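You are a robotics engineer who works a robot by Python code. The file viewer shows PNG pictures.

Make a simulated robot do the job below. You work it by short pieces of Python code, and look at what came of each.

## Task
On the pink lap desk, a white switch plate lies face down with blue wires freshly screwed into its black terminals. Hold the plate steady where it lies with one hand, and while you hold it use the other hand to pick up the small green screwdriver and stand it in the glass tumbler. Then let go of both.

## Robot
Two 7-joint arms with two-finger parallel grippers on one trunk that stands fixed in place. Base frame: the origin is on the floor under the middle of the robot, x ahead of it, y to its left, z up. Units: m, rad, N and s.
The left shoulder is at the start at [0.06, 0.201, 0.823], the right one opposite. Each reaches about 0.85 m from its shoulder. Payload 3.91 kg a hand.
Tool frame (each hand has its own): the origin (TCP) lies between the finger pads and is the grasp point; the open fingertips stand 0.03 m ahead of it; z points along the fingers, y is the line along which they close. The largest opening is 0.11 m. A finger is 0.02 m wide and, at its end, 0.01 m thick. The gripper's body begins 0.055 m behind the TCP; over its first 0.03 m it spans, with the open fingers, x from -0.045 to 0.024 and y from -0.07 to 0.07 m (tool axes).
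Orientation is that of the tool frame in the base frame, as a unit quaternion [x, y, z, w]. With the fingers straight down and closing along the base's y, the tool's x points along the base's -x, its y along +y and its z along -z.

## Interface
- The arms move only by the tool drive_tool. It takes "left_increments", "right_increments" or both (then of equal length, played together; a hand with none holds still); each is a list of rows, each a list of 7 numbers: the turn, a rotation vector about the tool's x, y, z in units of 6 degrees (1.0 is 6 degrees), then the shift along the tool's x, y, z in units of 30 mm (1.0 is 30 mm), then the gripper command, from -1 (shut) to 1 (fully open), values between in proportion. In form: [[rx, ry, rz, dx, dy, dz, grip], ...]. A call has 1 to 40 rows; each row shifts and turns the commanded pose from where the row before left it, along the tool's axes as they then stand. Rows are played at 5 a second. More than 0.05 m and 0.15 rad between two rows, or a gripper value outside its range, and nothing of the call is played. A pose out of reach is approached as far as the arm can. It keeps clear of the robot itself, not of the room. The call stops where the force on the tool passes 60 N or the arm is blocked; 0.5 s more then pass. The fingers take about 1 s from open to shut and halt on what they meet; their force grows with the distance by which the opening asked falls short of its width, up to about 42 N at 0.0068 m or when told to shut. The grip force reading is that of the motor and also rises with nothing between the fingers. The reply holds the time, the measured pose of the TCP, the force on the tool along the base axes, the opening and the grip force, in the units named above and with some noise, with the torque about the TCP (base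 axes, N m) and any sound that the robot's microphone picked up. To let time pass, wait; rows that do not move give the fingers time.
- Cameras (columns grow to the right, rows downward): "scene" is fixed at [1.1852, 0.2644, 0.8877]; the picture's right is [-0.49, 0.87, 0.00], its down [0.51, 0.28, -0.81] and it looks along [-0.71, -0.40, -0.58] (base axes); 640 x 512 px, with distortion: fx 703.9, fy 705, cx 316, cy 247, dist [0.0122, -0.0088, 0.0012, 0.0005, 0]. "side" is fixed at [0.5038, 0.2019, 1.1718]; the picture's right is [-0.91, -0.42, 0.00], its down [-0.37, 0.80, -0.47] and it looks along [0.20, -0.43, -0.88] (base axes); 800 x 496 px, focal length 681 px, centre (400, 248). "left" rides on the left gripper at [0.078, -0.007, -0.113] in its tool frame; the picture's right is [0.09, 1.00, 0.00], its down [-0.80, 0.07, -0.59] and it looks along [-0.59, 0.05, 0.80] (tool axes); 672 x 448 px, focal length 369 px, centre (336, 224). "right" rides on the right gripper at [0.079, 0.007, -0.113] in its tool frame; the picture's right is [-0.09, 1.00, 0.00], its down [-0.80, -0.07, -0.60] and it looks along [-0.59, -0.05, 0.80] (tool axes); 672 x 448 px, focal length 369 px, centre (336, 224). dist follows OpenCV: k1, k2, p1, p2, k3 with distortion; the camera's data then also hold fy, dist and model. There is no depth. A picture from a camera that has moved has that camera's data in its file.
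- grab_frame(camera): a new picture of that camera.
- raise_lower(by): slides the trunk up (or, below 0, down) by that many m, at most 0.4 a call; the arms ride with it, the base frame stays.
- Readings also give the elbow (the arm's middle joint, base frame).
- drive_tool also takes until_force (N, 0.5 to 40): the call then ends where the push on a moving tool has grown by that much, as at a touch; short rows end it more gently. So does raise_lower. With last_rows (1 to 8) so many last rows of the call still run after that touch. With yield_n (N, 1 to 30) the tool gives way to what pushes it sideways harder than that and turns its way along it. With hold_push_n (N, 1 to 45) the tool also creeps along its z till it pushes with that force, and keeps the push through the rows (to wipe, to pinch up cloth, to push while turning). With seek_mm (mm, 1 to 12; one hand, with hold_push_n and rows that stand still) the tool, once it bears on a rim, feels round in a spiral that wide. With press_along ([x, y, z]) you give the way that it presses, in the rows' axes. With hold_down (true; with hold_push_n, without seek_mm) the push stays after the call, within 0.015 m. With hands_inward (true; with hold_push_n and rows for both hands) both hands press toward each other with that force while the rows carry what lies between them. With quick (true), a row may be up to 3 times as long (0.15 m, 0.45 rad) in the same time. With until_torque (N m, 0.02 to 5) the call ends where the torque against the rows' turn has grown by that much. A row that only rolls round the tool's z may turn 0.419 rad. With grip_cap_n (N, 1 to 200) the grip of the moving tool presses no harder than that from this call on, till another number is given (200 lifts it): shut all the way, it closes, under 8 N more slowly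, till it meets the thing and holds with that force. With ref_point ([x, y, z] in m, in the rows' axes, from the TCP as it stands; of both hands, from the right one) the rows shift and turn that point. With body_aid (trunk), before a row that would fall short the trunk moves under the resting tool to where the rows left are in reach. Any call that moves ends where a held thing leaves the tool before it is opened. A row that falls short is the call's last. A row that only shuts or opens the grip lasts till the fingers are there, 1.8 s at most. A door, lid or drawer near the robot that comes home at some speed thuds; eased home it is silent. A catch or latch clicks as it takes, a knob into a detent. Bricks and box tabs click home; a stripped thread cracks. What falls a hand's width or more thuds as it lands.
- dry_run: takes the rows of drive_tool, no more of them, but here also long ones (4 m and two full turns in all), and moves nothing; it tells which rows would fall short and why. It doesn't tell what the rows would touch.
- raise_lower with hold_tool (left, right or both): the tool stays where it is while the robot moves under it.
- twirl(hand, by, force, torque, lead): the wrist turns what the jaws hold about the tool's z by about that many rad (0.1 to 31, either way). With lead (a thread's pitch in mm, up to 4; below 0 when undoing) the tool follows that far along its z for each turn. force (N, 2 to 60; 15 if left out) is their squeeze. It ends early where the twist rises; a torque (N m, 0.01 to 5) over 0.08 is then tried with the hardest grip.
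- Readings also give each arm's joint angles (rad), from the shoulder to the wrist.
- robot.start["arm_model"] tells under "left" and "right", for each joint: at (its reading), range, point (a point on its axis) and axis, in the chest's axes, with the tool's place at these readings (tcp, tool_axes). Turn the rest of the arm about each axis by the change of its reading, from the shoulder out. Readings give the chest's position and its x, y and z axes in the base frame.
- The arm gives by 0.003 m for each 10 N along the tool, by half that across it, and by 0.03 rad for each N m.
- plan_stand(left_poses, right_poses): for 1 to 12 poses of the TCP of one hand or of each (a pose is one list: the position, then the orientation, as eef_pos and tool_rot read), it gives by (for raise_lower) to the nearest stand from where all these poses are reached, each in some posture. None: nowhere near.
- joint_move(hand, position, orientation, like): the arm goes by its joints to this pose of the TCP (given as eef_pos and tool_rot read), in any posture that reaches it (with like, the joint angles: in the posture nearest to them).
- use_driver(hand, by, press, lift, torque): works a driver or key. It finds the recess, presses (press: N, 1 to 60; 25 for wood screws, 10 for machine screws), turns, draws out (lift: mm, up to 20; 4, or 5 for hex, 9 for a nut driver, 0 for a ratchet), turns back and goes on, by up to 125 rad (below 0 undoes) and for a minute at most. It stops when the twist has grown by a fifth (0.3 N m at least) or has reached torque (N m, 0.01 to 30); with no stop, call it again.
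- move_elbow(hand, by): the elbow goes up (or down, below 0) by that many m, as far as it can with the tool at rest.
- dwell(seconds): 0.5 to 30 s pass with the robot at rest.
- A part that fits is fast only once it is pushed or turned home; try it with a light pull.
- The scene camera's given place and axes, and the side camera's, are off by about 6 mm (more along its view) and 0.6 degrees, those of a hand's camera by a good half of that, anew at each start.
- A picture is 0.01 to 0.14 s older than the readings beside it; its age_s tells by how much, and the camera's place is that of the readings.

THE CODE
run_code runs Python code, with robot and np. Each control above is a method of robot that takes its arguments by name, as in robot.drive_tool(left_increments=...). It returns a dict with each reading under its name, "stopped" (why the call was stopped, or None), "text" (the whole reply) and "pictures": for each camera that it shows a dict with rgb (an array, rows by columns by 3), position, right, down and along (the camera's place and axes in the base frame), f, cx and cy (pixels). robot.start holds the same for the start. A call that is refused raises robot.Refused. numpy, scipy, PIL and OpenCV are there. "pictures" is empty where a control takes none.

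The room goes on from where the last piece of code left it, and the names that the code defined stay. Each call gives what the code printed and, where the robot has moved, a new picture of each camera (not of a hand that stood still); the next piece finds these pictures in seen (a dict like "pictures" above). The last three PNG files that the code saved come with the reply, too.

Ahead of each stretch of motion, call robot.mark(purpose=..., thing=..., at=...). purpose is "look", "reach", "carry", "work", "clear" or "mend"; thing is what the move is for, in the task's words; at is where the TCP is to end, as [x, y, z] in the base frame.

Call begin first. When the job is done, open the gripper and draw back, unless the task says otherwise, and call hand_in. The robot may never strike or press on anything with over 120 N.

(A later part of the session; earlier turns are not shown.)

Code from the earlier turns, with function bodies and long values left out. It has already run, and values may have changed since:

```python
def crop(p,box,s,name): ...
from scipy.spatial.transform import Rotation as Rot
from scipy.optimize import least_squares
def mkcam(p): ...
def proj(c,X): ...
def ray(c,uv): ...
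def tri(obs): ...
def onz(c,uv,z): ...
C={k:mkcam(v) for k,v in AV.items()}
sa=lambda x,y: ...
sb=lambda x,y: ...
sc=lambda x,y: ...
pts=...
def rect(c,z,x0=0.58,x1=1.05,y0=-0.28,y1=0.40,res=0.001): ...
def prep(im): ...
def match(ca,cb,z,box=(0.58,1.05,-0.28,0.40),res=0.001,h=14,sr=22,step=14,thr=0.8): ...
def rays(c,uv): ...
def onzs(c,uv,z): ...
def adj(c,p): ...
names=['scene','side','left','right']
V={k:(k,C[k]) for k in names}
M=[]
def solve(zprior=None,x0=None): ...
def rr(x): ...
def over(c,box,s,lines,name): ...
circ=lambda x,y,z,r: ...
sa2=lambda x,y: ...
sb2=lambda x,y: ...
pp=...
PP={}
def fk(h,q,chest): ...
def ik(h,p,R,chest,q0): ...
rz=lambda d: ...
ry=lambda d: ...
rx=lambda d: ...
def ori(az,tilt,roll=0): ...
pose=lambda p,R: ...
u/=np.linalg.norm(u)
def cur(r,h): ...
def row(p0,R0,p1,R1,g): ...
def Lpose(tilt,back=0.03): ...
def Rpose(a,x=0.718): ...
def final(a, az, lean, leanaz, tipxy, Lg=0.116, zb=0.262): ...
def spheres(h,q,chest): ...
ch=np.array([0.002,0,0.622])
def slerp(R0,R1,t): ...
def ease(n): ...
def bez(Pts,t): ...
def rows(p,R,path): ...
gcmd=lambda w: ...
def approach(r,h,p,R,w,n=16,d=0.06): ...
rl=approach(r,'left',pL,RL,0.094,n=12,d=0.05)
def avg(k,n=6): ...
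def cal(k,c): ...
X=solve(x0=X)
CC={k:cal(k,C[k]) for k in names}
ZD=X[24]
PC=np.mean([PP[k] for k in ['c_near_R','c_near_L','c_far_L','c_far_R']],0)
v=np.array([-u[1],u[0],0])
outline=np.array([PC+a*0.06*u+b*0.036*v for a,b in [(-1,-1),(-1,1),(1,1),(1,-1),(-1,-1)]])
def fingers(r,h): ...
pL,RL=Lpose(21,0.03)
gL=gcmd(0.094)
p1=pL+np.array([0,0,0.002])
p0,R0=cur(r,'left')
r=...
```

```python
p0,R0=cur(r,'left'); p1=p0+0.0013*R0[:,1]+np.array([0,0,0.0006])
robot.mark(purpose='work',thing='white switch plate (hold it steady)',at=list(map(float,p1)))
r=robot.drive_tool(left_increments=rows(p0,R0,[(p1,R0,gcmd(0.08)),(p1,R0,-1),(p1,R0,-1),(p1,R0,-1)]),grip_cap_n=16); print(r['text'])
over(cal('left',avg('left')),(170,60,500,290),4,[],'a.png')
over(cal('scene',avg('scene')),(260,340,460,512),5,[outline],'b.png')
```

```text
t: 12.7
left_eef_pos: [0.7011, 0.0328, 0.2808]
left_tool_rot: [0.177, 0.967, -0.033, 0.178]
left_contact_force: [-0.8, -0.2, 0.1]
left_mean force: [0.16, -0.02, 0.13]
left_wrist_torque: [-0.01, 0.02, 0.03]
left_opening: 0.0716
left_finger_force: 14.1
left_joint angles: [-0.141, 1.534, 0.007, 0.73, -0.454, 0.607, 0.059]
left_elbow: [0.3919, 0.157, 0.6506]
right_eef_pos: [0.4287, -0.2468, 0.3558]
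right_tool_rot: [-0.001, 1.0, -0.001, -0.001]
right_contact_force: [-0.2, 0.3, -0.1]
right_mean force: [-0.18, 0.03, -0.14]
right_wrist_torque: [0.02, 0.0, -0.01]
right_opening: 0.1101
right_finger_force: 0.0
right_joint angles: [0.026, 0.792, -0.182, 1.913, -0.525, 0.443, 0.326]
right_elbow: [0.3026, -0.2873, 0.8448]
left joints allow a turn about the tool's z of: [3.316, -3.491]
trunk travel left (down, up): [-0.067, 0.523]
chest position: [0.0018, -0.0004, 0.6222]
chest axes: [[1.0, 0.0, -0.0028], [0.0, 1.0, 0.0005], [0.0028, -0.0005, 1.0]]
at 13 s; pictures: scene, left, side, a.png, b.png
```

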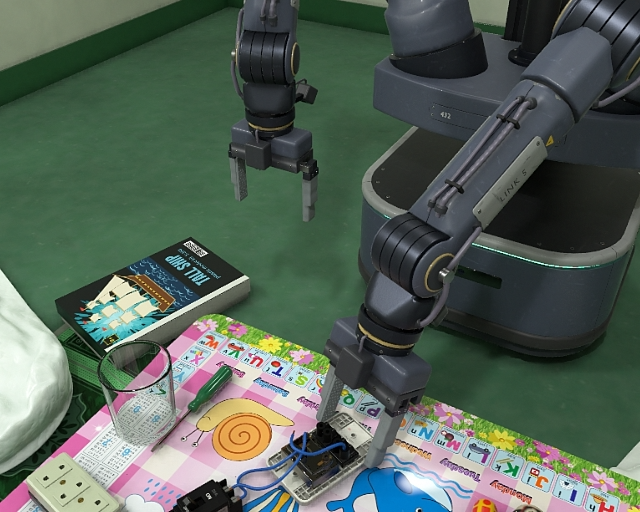

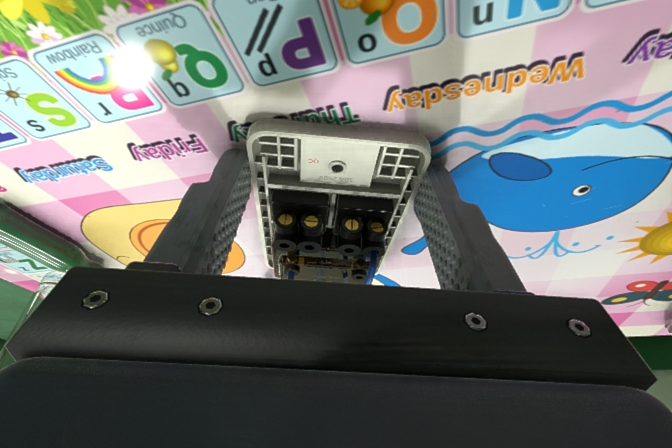

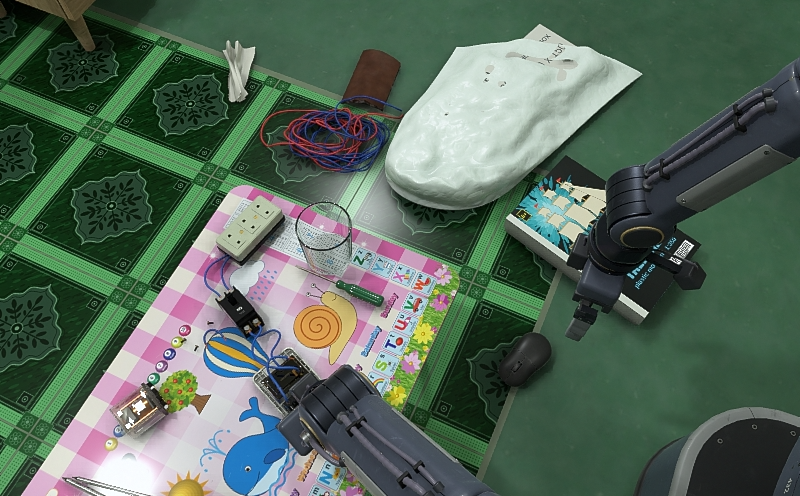

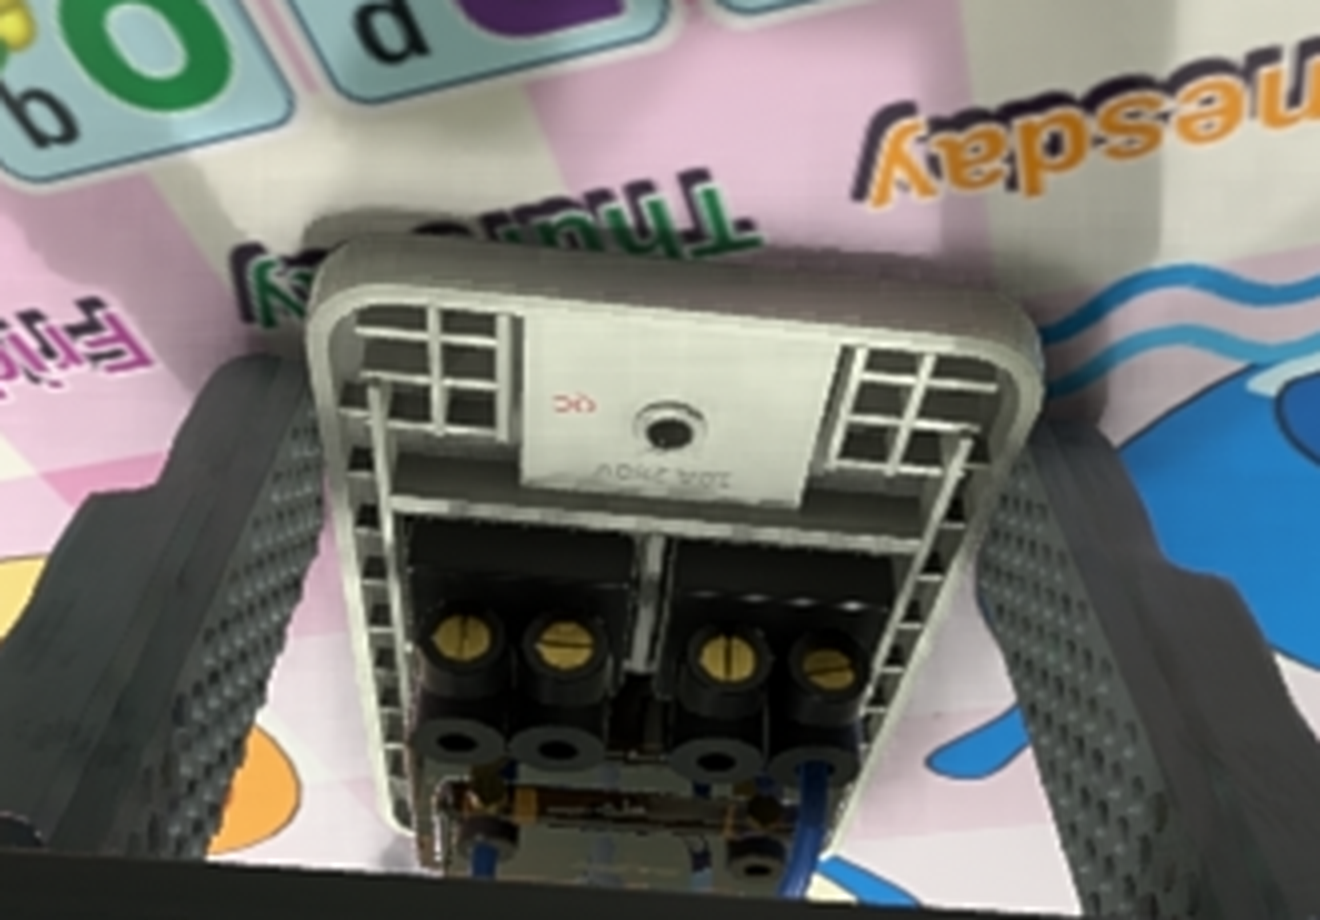

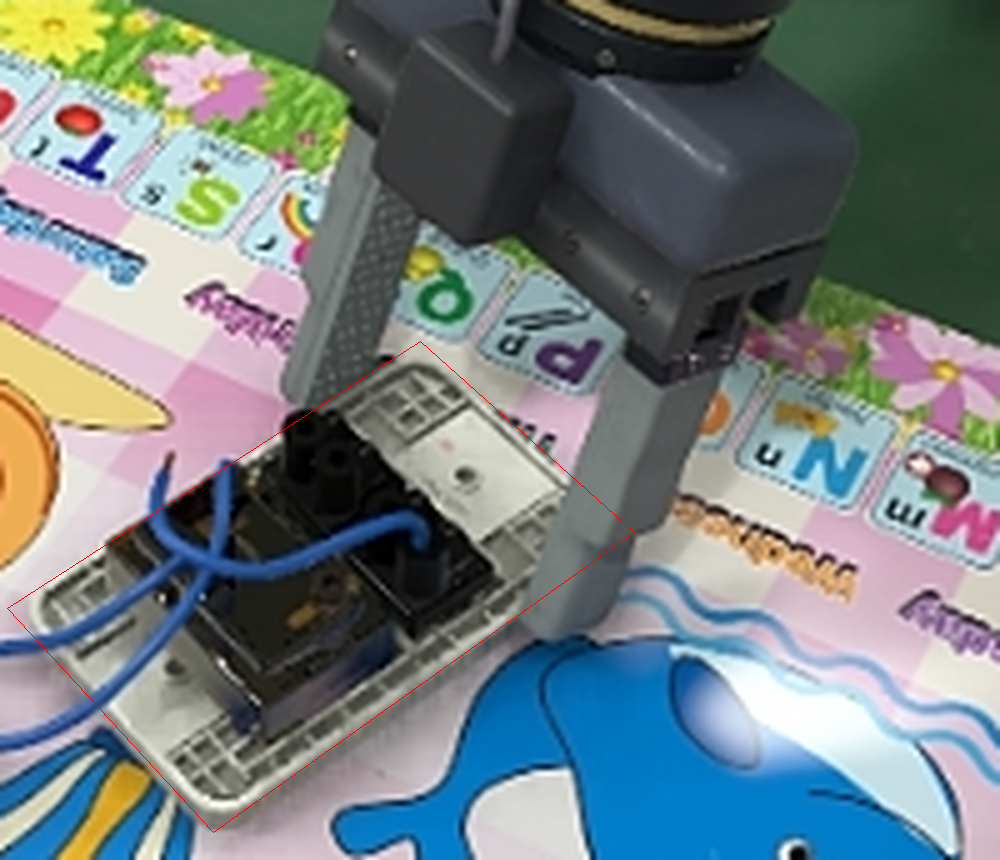

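```python
p0,R0=cur(r,'left')
r=robot.drive_tool(left_increments=[[0,0,0,0,0,0,-1]]*3,hold_push_n=4,hold_down=True,press_along=list(map(float,R0.T@np.array([0,0,-1.])))); print(r['text'])
X=solve(zprior=0.2505,x0=X); CC={k:cal(k,C[k]) for k in names}; ZD=X[24]
SD={k:tri([(CC[a],np.array(b)-0.5) for a,b in pts[k]])[0] for k in ['tip','neck','butt']}; print(SD)
pR,RR,GR=Rpose(27,x=SD['butt'][0]+0.027); pR[1]=SD['butt'][1]
if r['left_opening']>0.068:
    robot.mark(purpose='reach',thing='small green screwdriver',at=list(map(float,pR)))
    r=robot.drive_tool(right_increments=approach(r,'right',pR,RR,0.045,n=14,d=0.05)); print(r['text'])
```

```text
t: 13.5
left_eef_pos: [0.7019, 0.034, 0.2813]
left_tool_rot: [0.177, 0.967, -0.033, 0.18]
left_contact_force: [0.3, -0.9, 6.0]
left_mean force: [-0.07, -0.03, 2.81]
left_still pressing with: 4
left_wrist_torque: [0.09, -0.06, 0.0]
left_opening: 0.0716
left_finger_force: 14.9
left_joint angles: [-0.141, 1.536, 0.005, 0.73, -0.456, 0.6, 0.059]
left_elbow: [0.3956, 0.1599, 0.6482]
right_eef_pos: [0.4286, -0.2468, 0.3559]
right_tool_rot: [-0.001, 1.0, -0.001, -0.001]
right_contact_force: [0.1, -0.6, 0.2]
right_mean force: [0.16, -0.3, 0.1]
right_wrist_torque: [0.01, -0.01, 0.04]
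right_opening: 0.1101
right_finger_force: 0.0
right_joint angles: [0.026, 0.792, -0.182, 1.913, -0.525, 0.443, 0.326]
right_elbow: [0.3007, -0.2896, 0.8424]
left joints allow a turn about the tool's z of: [3.316, -3.316]
trunk travel left (down, up): [-0.067, 0.523]
chest position: [0.0016, -0.0005, 0.6223]
chest axes: [[1.0, 0.0, -0.0023], [0.0, 1.0, 0.0006], [0.0023, -0.0006, 1.0]]
[[-0.0102  0.0086  0.0063 -0.0037 -0.0053  0.0016]
 [-0.0027 -0.0012 -0.0016  0.0053 -0.0012 -0.    ]
 [-0.004  -0.0017  0.0008 -0.0014 -0.0013  0.0008]
 [-0.0035  0.0002 -0.0002 -0.0019  0.0007 -0.0046]] [0.2517 0.0009] [0.0007 0.0008] 0.18345549217616974
{'tip': array([ 0.8327, -0.1504,  0.2613]), 'neck': array([ 0.7637, -0.1506,  0.2613]), 'butt': array([ 0.6893, -0.151 ,  0.262 ])}
t: 16.8
left_eef_pos: [0.7017, 0.0342, 0.2813]
left_tool_rot: [0.177, 0.967, -0.033, 0.179]
left_contact_force: [-0.5, 0.1, 2.8]
left_still pressing with: 4
left_wrist_torque: [-0.07, 0.04, -0.01]
left_opening: 0.0716
left_finger_force: 14.6
left_joint angles: [-0.141, 1.534, 0.003, 0.733, -0.456, 0.6, 0.061]
left_elbow: [0.3929, 0.1593, 0.6525]
right_eef_pos: [0.6822, -0.151, 0.3296]
right_tool_rot: [0.002, 0.972, 0.0, 0.234]
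right_contact_force: [0.2, 0.3, -0.8]
right_wrist_torque: [0.06, 0.01, 0.0]
right_opening: 0.046
right_finger_force: 0.0
right_joint angles: [-0.145, 1.246, -0.232, 1.18, -0.499, 0.305, 0.483]
right_elbow: [0.3763, -0.1956, 0.7385]
right joints allow a turn about the tool's z of: [3.665, -3.84]
trunk travel left (down, up): [-0.067, 0.523]
chest position: [0.0019, -0.0002, 0.6222]
chest axes: [[1.0, 0.0, -0.0029], [0.0, 1.0, 0.0002], [0.0029, -0.0002, 1.0]]
at 17 s; pictures: scene, right, side
```

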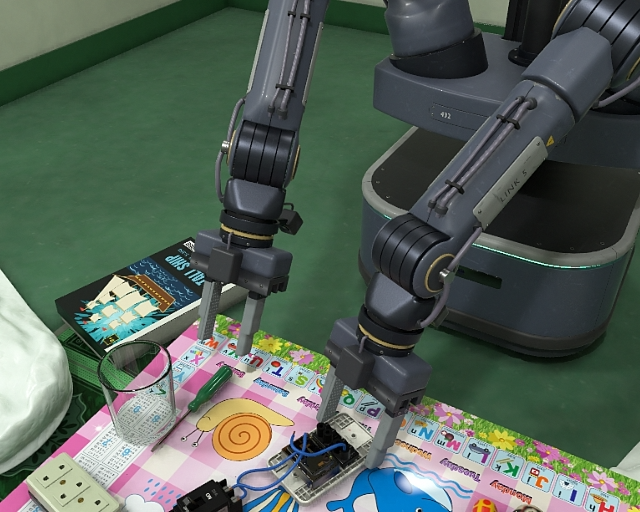

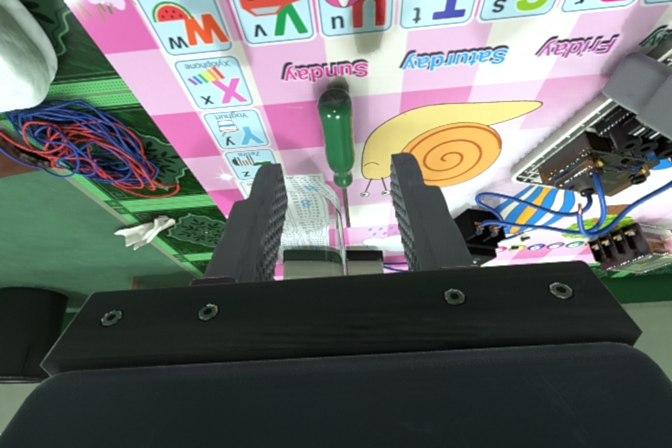

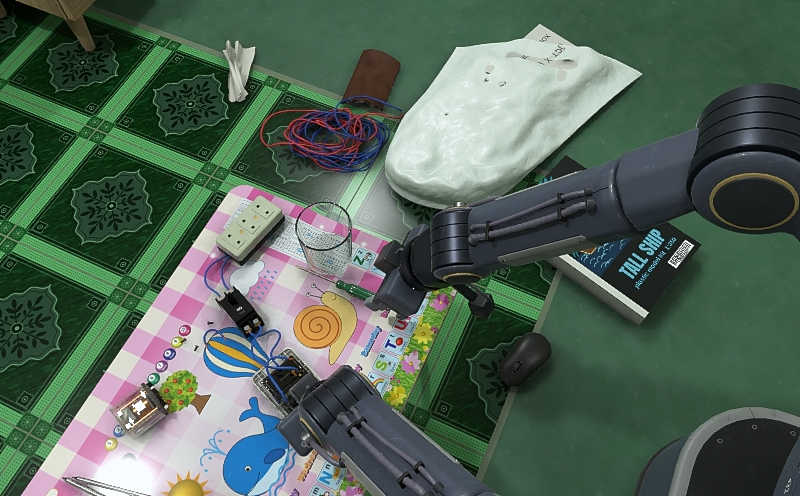

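```python
V['r2']=('right',avg('right'))
for b in ['scene','side','left']:
    m=match(cal('right',V['r2'][1]),CC[b],ZD,sr=10); print(b,len(m)); M.append(('r2',b,0,m))
X=solve(zprior=0.2505,x0=X); CC={k:cal(k,C[k]) for k in names}; ZD=X[24]
SD={k:tri([(CC[a],np.array(b)-0.5) for a,b in pts[k]])[0] for k in ['tip','neck','butt']}; print(SD)
TUM=least_squares(rr,[0.8,-0.18,0.35,0.04]).x; print(TUM)
over(cal('right',V['r2'][1]),(220,60,460,270),5,[np.array([SD['butt'],SD['tip']])]+fingers(r,'right'),'a.png')
over(cal('scene',avg('scene')),(90,270,290,470),5,[np.array([SD['butt'],SD['tip']]),circ(*TUM)]+fingers(r,'right'),'b.png')
pR,RR,GR=Rpose(27,x=SD['butt'][0]+0.027); pR[1]=GR[1]=SD['butt'][1]
off=RR.T@(pR-GR); td=RR.T@np.array([1,0,0])
def carry(G0,R0,G1,R1,n=28):
    path=[]
    for t in ease(n):
        G=bez([G0,G0+np.array([-0.02,0.02,0.10]),G0+np.array([-0.01,0.0,0.24]),G1+np.array([0,0,0.05]),G1],t)
        s=np.clip((t-0.15)/0.8,0,1); s=0.5*s+0.5*(3*s*s-2*s**3)
        R=slerp(R0,R1,s); path.append((G+R@off,R,-1))
    return path
for az,la in [(40,220),(40,190),(35,200)]:
    tipxy=TUM[:2]-0.004*np.array([np.cos(np.radians(la)),np.sin(np.radians(la))])
    G1,R1=final(27,az,22,la,tipxy); path=carry(GR,RR,G1+np.array([0,0,0.10]),R1)
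    full=[(pR,RR,-1)]+path+[(G1+R1@off+np.array([0,0,z]),R1,-1) for z in (0.06,0.03,0,-0.01)]
    print(az,la,robot.dry_run(right_increments=rows(*cur(r,'right'),full))['text'])
    q=np.array(r['right_joint angles']); SL=spheres('left',np.array(r['left_joint angles']),ch)
    for i,(p,R,g) in enumerate(full):
        q,e=ik('right',p,R,ch,q); G=p-R@off
        sp=np.array([G+R@td*l for l in np.linspace(0,0.117,30)]); rad=np.linalg.norm(sp[:,:2]-TUM[:2],axis=1)
        wall=0.034+0.0055*np.clip((sp[:,2]-ZD)/0.09,0,1); dd=np.hypot(rad-wall,np.maximum(sp[:,2]-TUM[2],0)).min()
        if i%2==0 and la==190: print(i,sp[-1],round(dd,3),round(min(np.linalg.norm(x-y)-a-b for x,a in spheres('right',q,ch) for y,b in SL),3),q.round(2))
    print(np.linalg.norm(np.array(rows(pR,RR,path))[:,:3],axis=1).max()*np.radians(6))
```

```text
scene 35
side 70
left 23
[[-0.0103  0.0061  0.0054 -0.0065 -0.0054  0.0027]
 [-0.0024 -0.0007 -0.0042  0.0063 -0.0019  0.0014]
 [-0.0036 -0.0007 -0.0008 -0.0021 -0.0009  0.0014]
 [-0.0029  0.0008 -0.0019 -0.0019  0.0003 -0.0038]] [0.252  0.0016] [0.0004 0.0006] 0.19675064460633093
{'tip': array([ 0.8325, -0.1513,  0.2616]), 'neck': array([ 0.7637, -0.1514,  0.2616]), 'butt': array([ 0.6893, -0.1517,  0.2622])}
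[ 0.7978 -0.1927  0.3419  0.0385]
40 220 every row is in reach
0.2296857913833045
40 190 every row is in reach
0 [ 0.8333 -0.1517  0.2615] 0.006 0.021 [-0.08  1.4  -0.19  0.97 -0.5   0.35  0.44]
2 [ 0.8322 -0.1505  0.2673] 0.007 0.019 [-0.08  1.39 -0.19  0.99 -0.49  0.35  0.44]
4 [ 0.8294 -0.148   0.2842] 0.009 0.018 [-0.1   1.34 -0.2   1.03 -0.49  0.36  0.45]
6 [ 0.8264 -0.1455  0.311 ] 0.01 0.025 [-0.13  1.28 -0.2   1.08 -0.49  0.38  0.45]
8 [ 0.8246 -0.1505  0.3429] 0.004 0.05 [-0.1   1.19 -0.13  1.11 -0.45  0.44  0.43]
10 [ 0.8235 -0.1668  0.3724] 0.031 0.081 [ 0.    1.12  0.02  1.08 -0.32  0.55  0.42]
12 [ 0.8212 -0.188   0.3937] 0.054 0.117 [ 0.14  1.07  0.17  1.03 -0.14  0.66  0.44]
14 [ 0.8161 -0.2062  0.4027] 0.063 0.152 [0.28 1.07 0.31 0.99 0.07 0.73 0.53]
16 [ 0.8094 -0.2145  0.4017] 0.062 0.162 [0.41 1.09 0.45 0.99 0.28 0.72 0.64]
18 [ 0.8041 -0.2124  0.3957] 0.057 0.169 [0.53 1.13 0.58 1.04 0.47 0.63 0.71]
20 [ 0.8017 -0.205   0.3882] 0.053 0.172 [0.63 1.19 0.71 1.1  0.63 0.52 0.73]
22 [ 0.8014 -0.1972  0.3797] 0.051 0.172 [0.7  1.27 0.84 1.14 0.74 0.42 0.7 ]
24 [ 0.8014 -0.1917  0.3709] 0.046 0.17 [0.75 1.34 0.92 1.16 0.79 0.36 0.67]
26 [ 0.802  -0.1919  0.3639] 0.041 0.167 [0.75 1.36 0.93 1.15 0.8  0.36 0.66]
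28 [ 0.8021 -0.1919  0.3611] 0.04 0.166 [0.75 1.36 0.93 1.14 0.79 0.36 0.65]
30 [ 0.8021 -0.1919  0.2911] 0.022 0.144 [0.75 1.52 0.91 1.03 0.76 0.43 0.57]
32 [ 0.8021 -0.1919  0.2511] 0.007 0.141 [0.74 1.6  0.9  0.93 0.75 0.49 0.54]
0.21778096143131967
35 200 every row is in reach
0.22771684431657097
at 17 s; pictures: scene, side, a.png, b.png
```

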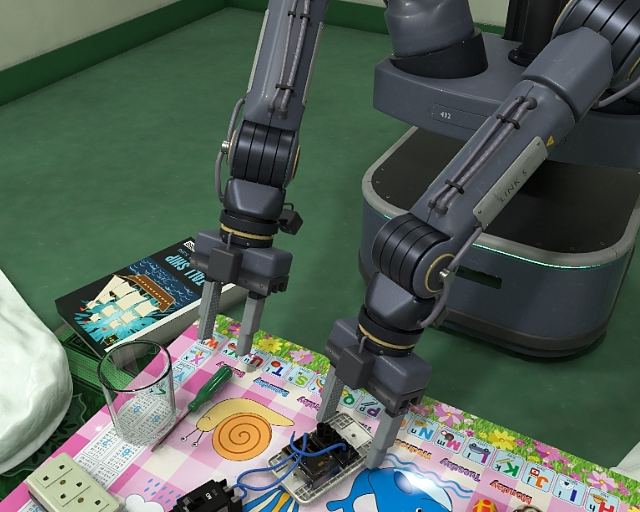

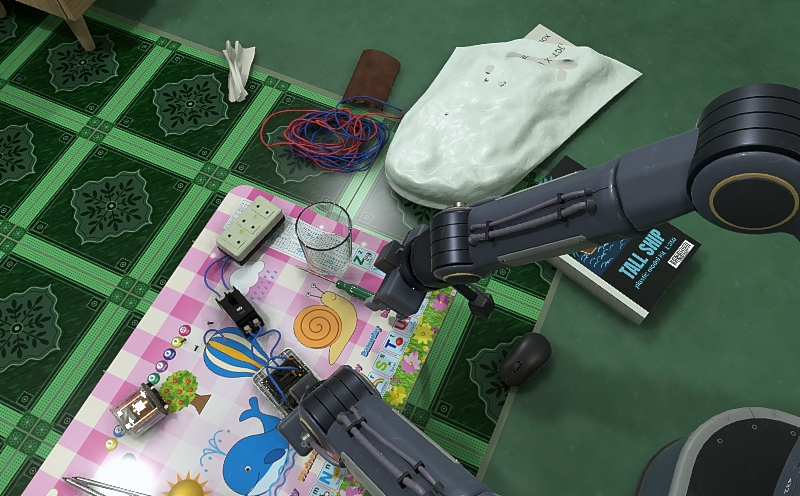

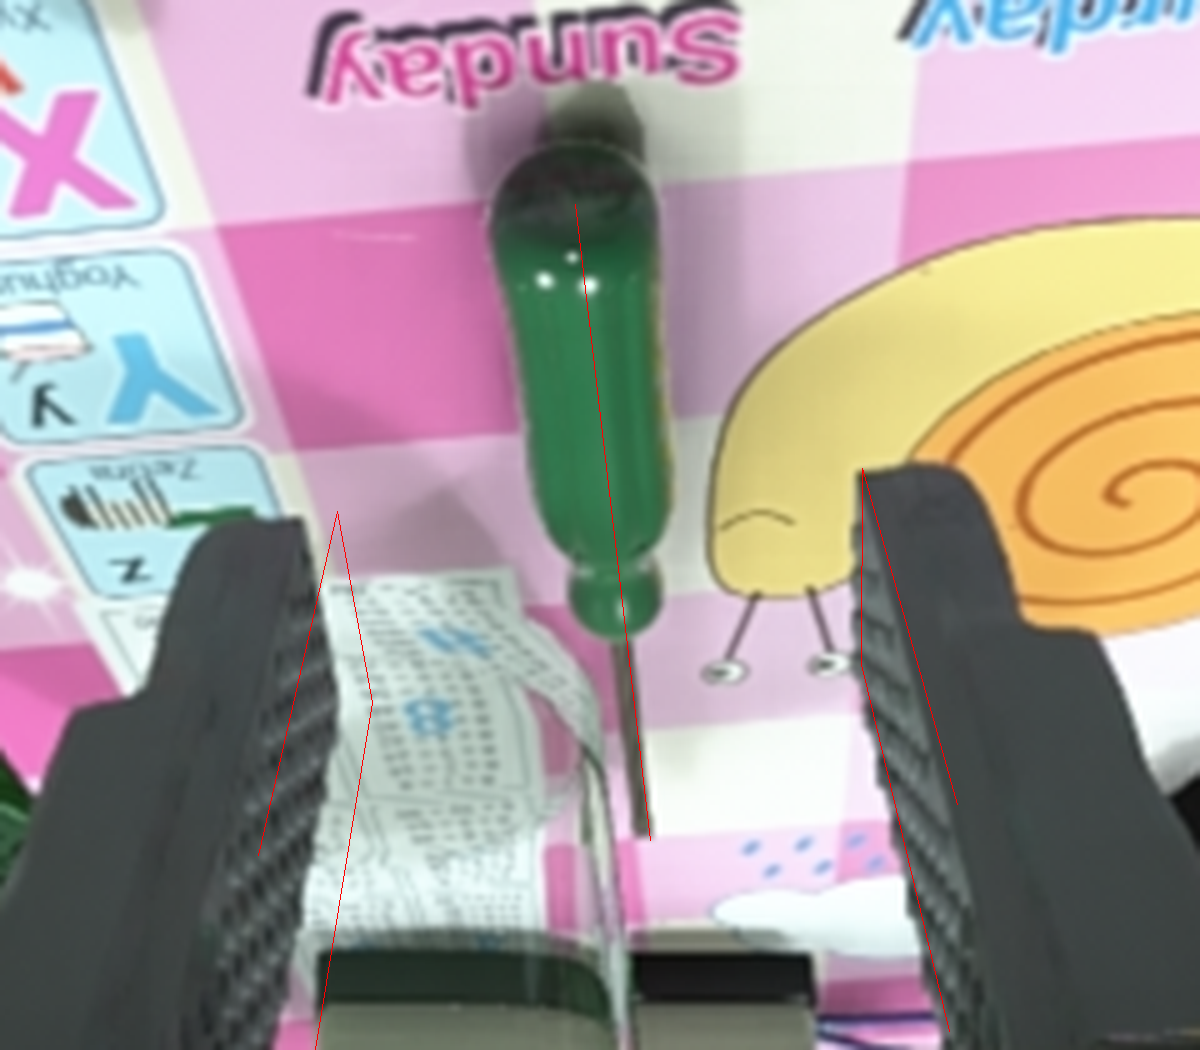

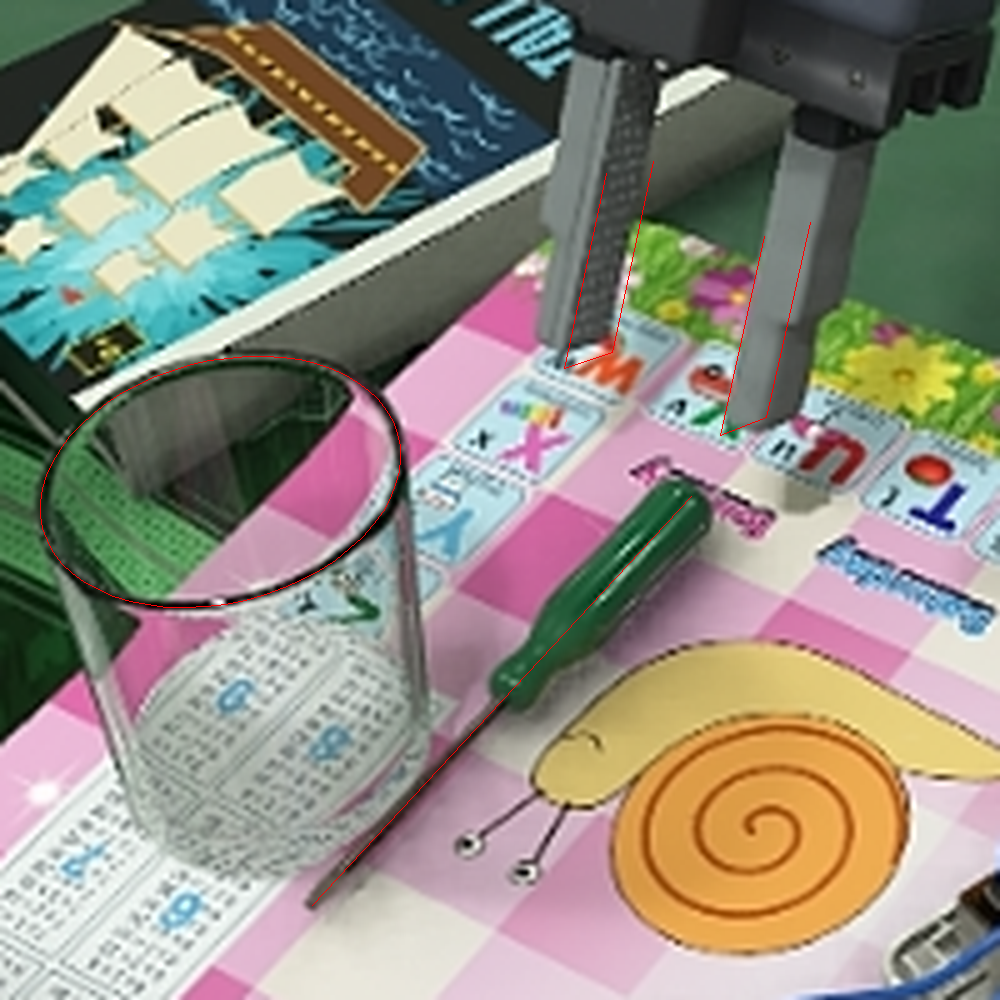

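```python
pR=np.array([SD['butt'][0]+0.027-0.024*RR[0,2],-0.1505,0.2826]); gR=gcmd(0.045)
p0,R0=cur(r,'right')
robot.mark(purpose='reach',thing='small green screwdriver',at=list(map(float,pR)))
r=robot.drive_tool(right_increments=rows(p0,R0,[(p0+(pR-p0)*t,slerp(R0,RR,t),gcmd(0.045-0.009*t)) for t in ease(7)])); print(r['right_eef_pos'],r['right_contact_force'],r['stopped'])
if np.linalg.norm(r['right_contact_force'])<3 and r['left_opening']>0.068:
    r=robot.drive_tool(right_increments=[[0,0,0,0,0,0,-1]]*3,grip_cap_n=28); print(r['text'])
over(cal('right',avg('right')),(220,60,460,270),5,fingers(r,'right'),'a.png')
over(cal('scene',avg('scene')),(90,270,290,470),5,[np.array([SD['butt'],SD['tip']]),circ(*TUM)],'b.png')
```

```text
[0.7054, -0.1503, 0.283] [0.1, 0.5, -0.4] None
t: 21.2
left_eef_pos: [0.7019, 0.0341, 0.2813]
left_tool_rot: [0.177, 0.967, -0.033, 0.179]
left_contact_force: [0.5, 0.1, 2.7]
left_mean force: [-0.14, -0.02, 3.35]
left_still pressing with: 4
left_wrist_torque: [0.14, -0.05, -0.04]
left_opening: 0.0716
left_finger_force: 14.8
left_joint angles: [-0.141, 1.536, 0.003, 0.73, -0.456, 0.602, 0.059]
left_elbow: [0.3921, 0.1603, 0.6476]
right_eef_pos: [0.7044, -0.1502, 0.2833]
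right_tool_rot: [-0.001, 0.972, 0.003, 0.235]
right_contact_force: [-1.5, 0.5, 1.8]
right_mean force: [0.25, 0.1, 0.13]
right_wrist_torque: [0.0, 0.01, 0.0]
right_opening: 0.0164
right_finger_force: 24.9
right_joint angles: [-0.082, 1.398, -0.195, 0.984, -0.494, 0.333, 0.438]
right_elbow: [0.3917, -0.1952, 0.6863]
right joints allow a turn about the tool's z of: [3.491, -3.84]
trunk travel left (down, up): [-0.067, 0.523]
chest position: [0.0019, -0.0002, 0.6222]
chest axes: [[1.0, 0.0001, -0.0028], [-0.0001, 1.0, 0.0002], [0.0028, -0.0002, 1.0]]
at 21 s; pictures: scene, right, side, a.png, b.png
```

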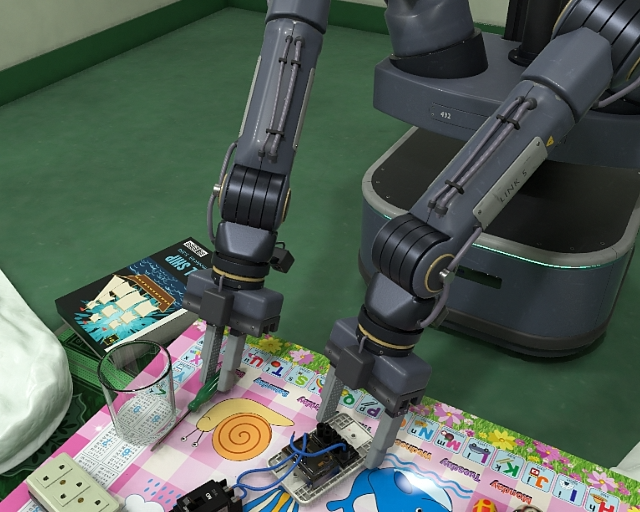

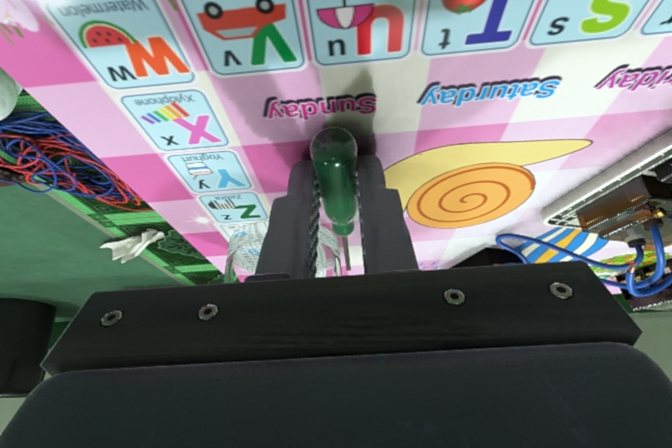

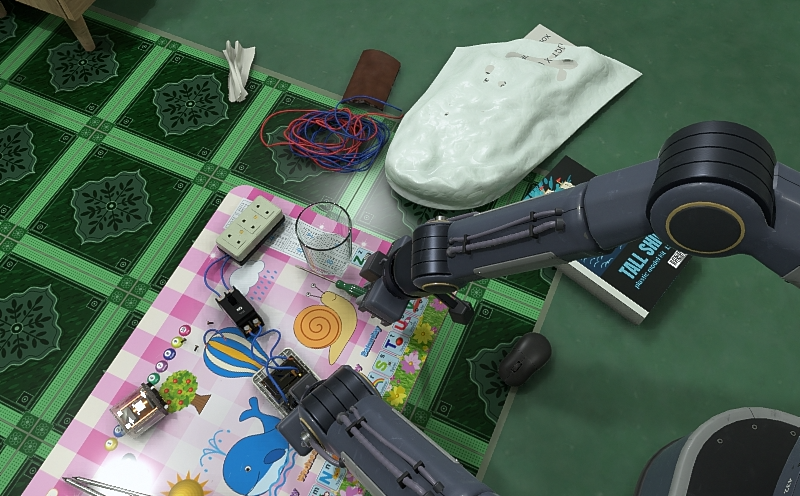

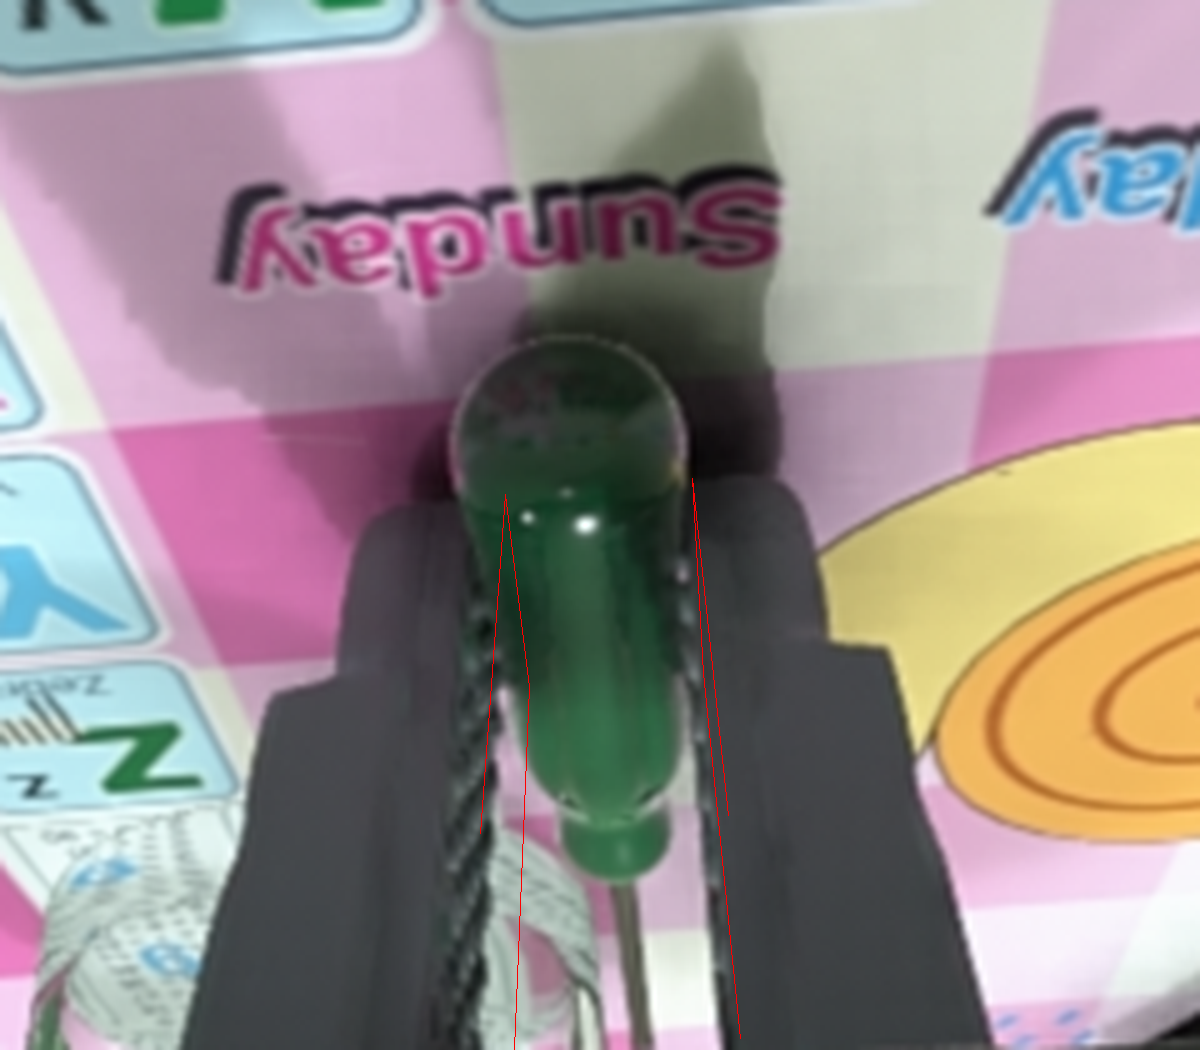

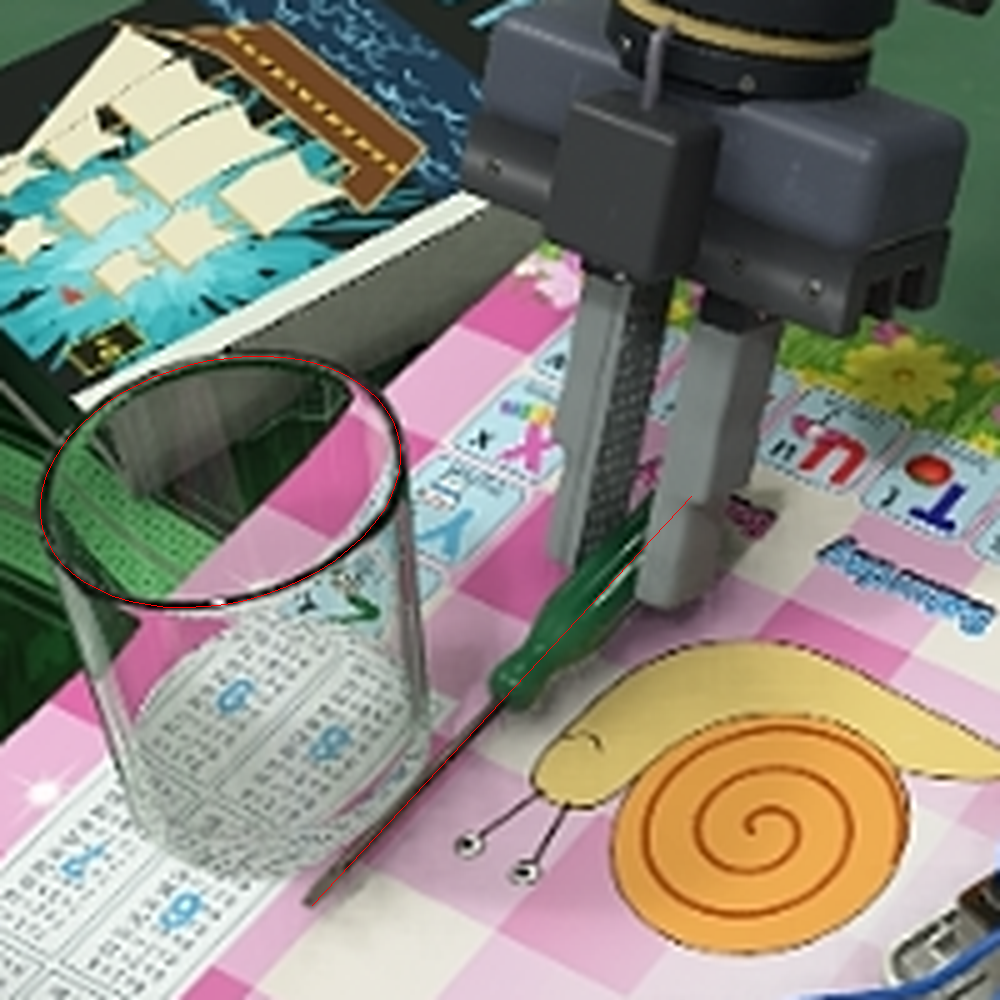

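```python
p0,R0=cur(r,'right')
G0=np.array([SD['tip'][0]-0.116,p0[1],0.2615]); off=R0.T@(p0-G0); td=R0.T@np.array([1.,0,0]); td[1]=0; off[1]=0
LA=195; ld=np.array([np.cos(np.radians(LA)),np.sin(np.radians(LA))])
tipxy=TUM[:2]+np.array([0,0.001])-0.005*ld
G1,R1=final(27,40,22,LA,tipxy); G1h=G1+np.array([0,0,0.095])
def geo(t):
    G=bez([G0,G0+np.array([-0.025,0.022,0.10]),G0+np.array([-0.015,0.03,0.23]),G1h+np.array([0,0,0.04]),G1h],t)
    s=np.clip((t-0.18)/0.78,0,1); s=3*s*s-2*s**3
    R=slerp(R0,R1,s); return G+R@off,R
ts=np.linspace(0,1,400); gs=[geo(t) for t in ts]
cost=np.r_[0,np.cumsum([np.hypot(np.linalg.norm(b[0]-a[0])/0.028,Rot.from_matrix(a[1].T@b[1]).magnitude()/0.14) for a,b in zip(gs[:-1],gs[1:])])]
n=int(np.ceil(cost[-1]))+4; w=np.minimum(1,np.minimum(np.arange(1,n+1),np.arange(n,0,-1))/4.5); w=np.cumsum(w)/w.sum()
path=[(*geo(np.interp(x*cost[-1],cost,ts)),-1) for x in w]; rc=rows(p0,R0,path)
q=np.array(r['right_joint angles'])
for i,(p,R,g) in enumerate(path):
    q,e=ik('right',p,R,ch,q); G=p-R@off
    sp=np.array([G+R@td*l for l in np.linspace(0,0.117,30)]); rad=np.linalg.norm(sp[:,:2]-TUM[:2],axis=1)
    wall=0.034+0.0055*np.clip((sp[:,2]-ZD)/0.09,0,1); dd=np.hypot(rad-wall,np.maximum(sp[:,2]-TUM[2],0)).min()
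    print(i,sp[-1],round(dd,3),round(min(np.linalg.norm(x-y)-a-b for x,a in spheres('right',q,ch) for y,b in SL),3))
print(n,np.linalg.norm(np.array(rc)[:,:3],axis=1).max()*np.radians(6),robot.dry_run(right_increments=rc)['text'])
```

```text
0 [ 0.8321 -0.1486  0.2672] 0.009 0.018
1 [ 0.8296 -0.1462  0.2788] 0.011 0.017
2 [ 0.8266 -0.1431  0.2963] 0.013 0.017
3 [ 0.8237 -0.1398  0.32  ] 0.015 0.024
4 [ 0.8221 -0.138   0.3464] 0.016 0.039
5 [ 0.822  -0.1418  0.3667] 0.028 0.055
6 [ 0.8225 -0.1484  0.38  ] 0.039 0.064
7 [ 0.8228 -0.1559  0.3891] 0.047 0.076
8 [ 0.8228 -0.1635  0.3953] 0.053 0.09
9 [ 0.8225 -0.1709  0.3992] 0.058 0.101
10 [ 0.8217 -0.1779  0.4014] 0.061 0.113
11 [ 0.8204 -0.1842  0.4023] 0.062 0.125
12 [ 0.8189 -0.1897  0.402 ] 0.063 0.136
13 [ 0.817  -0.1944  0.4008] 0.062 0.141
14 [ 0.8148 -0.1981  0.399 ] 0.061 0.144
15 [ 0.8125 -0.2009  0.3967] 0.059 0.146
16 [ 0.8101 -0.2026  0.3941] 0.057 0.148
17 [ 0.8077 -0.2035  0.3913] 0.055 0.15
18 [ 0.8054 -0.2034  0.3884] 0.053 0.152
19 [ 0.8033 -0.2024  0.3856] 0.052 0.154
20 [ 0.8016 -0.2008  0.3829] 0.051 0.156
21 [ 0.8002 -0.1984  0.3804] 0.051 0.159
22 [ 0.7994 -0.1957  0.378 ] 0.051 0.161
23 [ 0.7993 -0.1927  0.3754] 0.051 0.164
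24 [ 0.7999 -0.1901  0.3725] 0.047 0.167
25 [ 0.8011 -0.1887  0.3687] 0.044 0.168
26 [ 0.8027 -0.1893  0.3621] 0.039 0.168
27 [ 0.8033 -0.1901  0.3562] 0.036 0.166
28 0.13333038553598958 every row is in reach
at 21 s; pictures: scene, side
```

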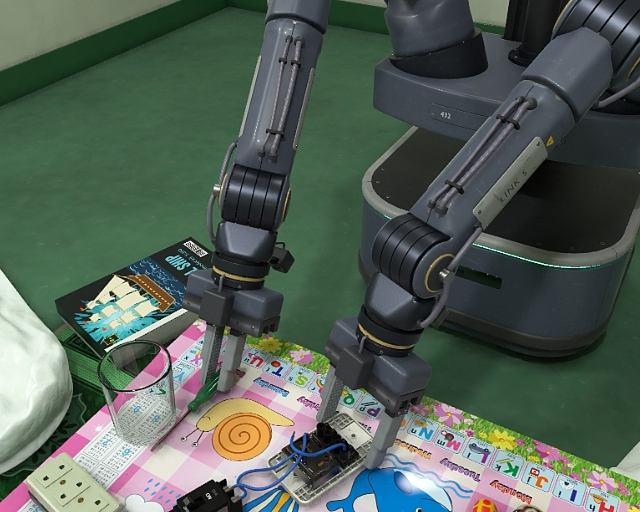

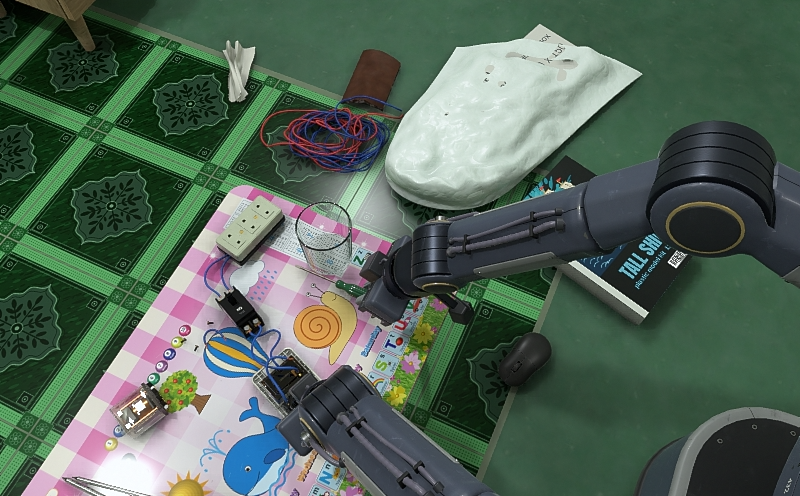

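```python
robot.mark(purpose='carry',thing='small green screwdriver to the glass tumbler',at=list(map(float,G1+R1@off)))
r=robot.drive_tool(right_increments=rc); print(r['text'])
def sdline(r):
    p,R=cur(r,'right'); G=p-R@off; return np.array([G-0.027*R@td,G+0.116*R@td])
print(sdline(r))
over(cal('scene',avg('scene')),(40,190,260,470),4,[sdline(r),circ(*TUM)],'a.png')
over(cal('side',avg('side')),(270,120,430,290),6,[sdline(r),circ(*TUM)],'b.png')
```

```text
t: 27.1
left_eef_pos: [0.7017, 0.034, 0.2813]
left_tool_rot: [0.177, 0.967, -0.033, 0.179]
left_contact_force: [0.3, 0.7, 2.8]
left_still pressing with: 4
left_wrist_torque: [-0.06, 0.03, -0.01]
left_opening: 0.0716
left_finger_force: 14.7
left_joint angles: [-0.141, 1.534, 0.003, 0.733, -0.454, 0.6, 0.059]
left_elbow: [0.3934, 0.1612, 0.6513]
right_eef_pos: [0.7421, -0.2168, 0.4691]
right_tool_rot: [0.689, 0.295, 0.642, -0.16]
right_contact_force: [-1.1, 0.5, -0.3]
right_wrist_torque: [-0.01, -0.01, -0.02]
right_opening: 0.0164
right_finger_force: 25.2
right_joint angles: [0.737, 1.363, 0.904, 1.119, 0.819, 0.398, 0.668]
right_elbow: [0.3051, -0.4351, 0.6111]
right joints allow a turn about the tool's z of: [2.443, -4.887]
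trunk travel left (down, up): [-0.067, 0.523]
chest position: [0.0019, -0.0007, 0.6223]
chest axes: [[1.0, 0.0, -0.0028], [0.0, 1.0, 0.001], [0.0028, -0.001, 1.0]]
[[ 0.7521 -0.2046  0.4903]
 [ 0.8036 -0.191   0.3576]]
at 27 s; pictures: scene, right, side, a.png, b.png
```

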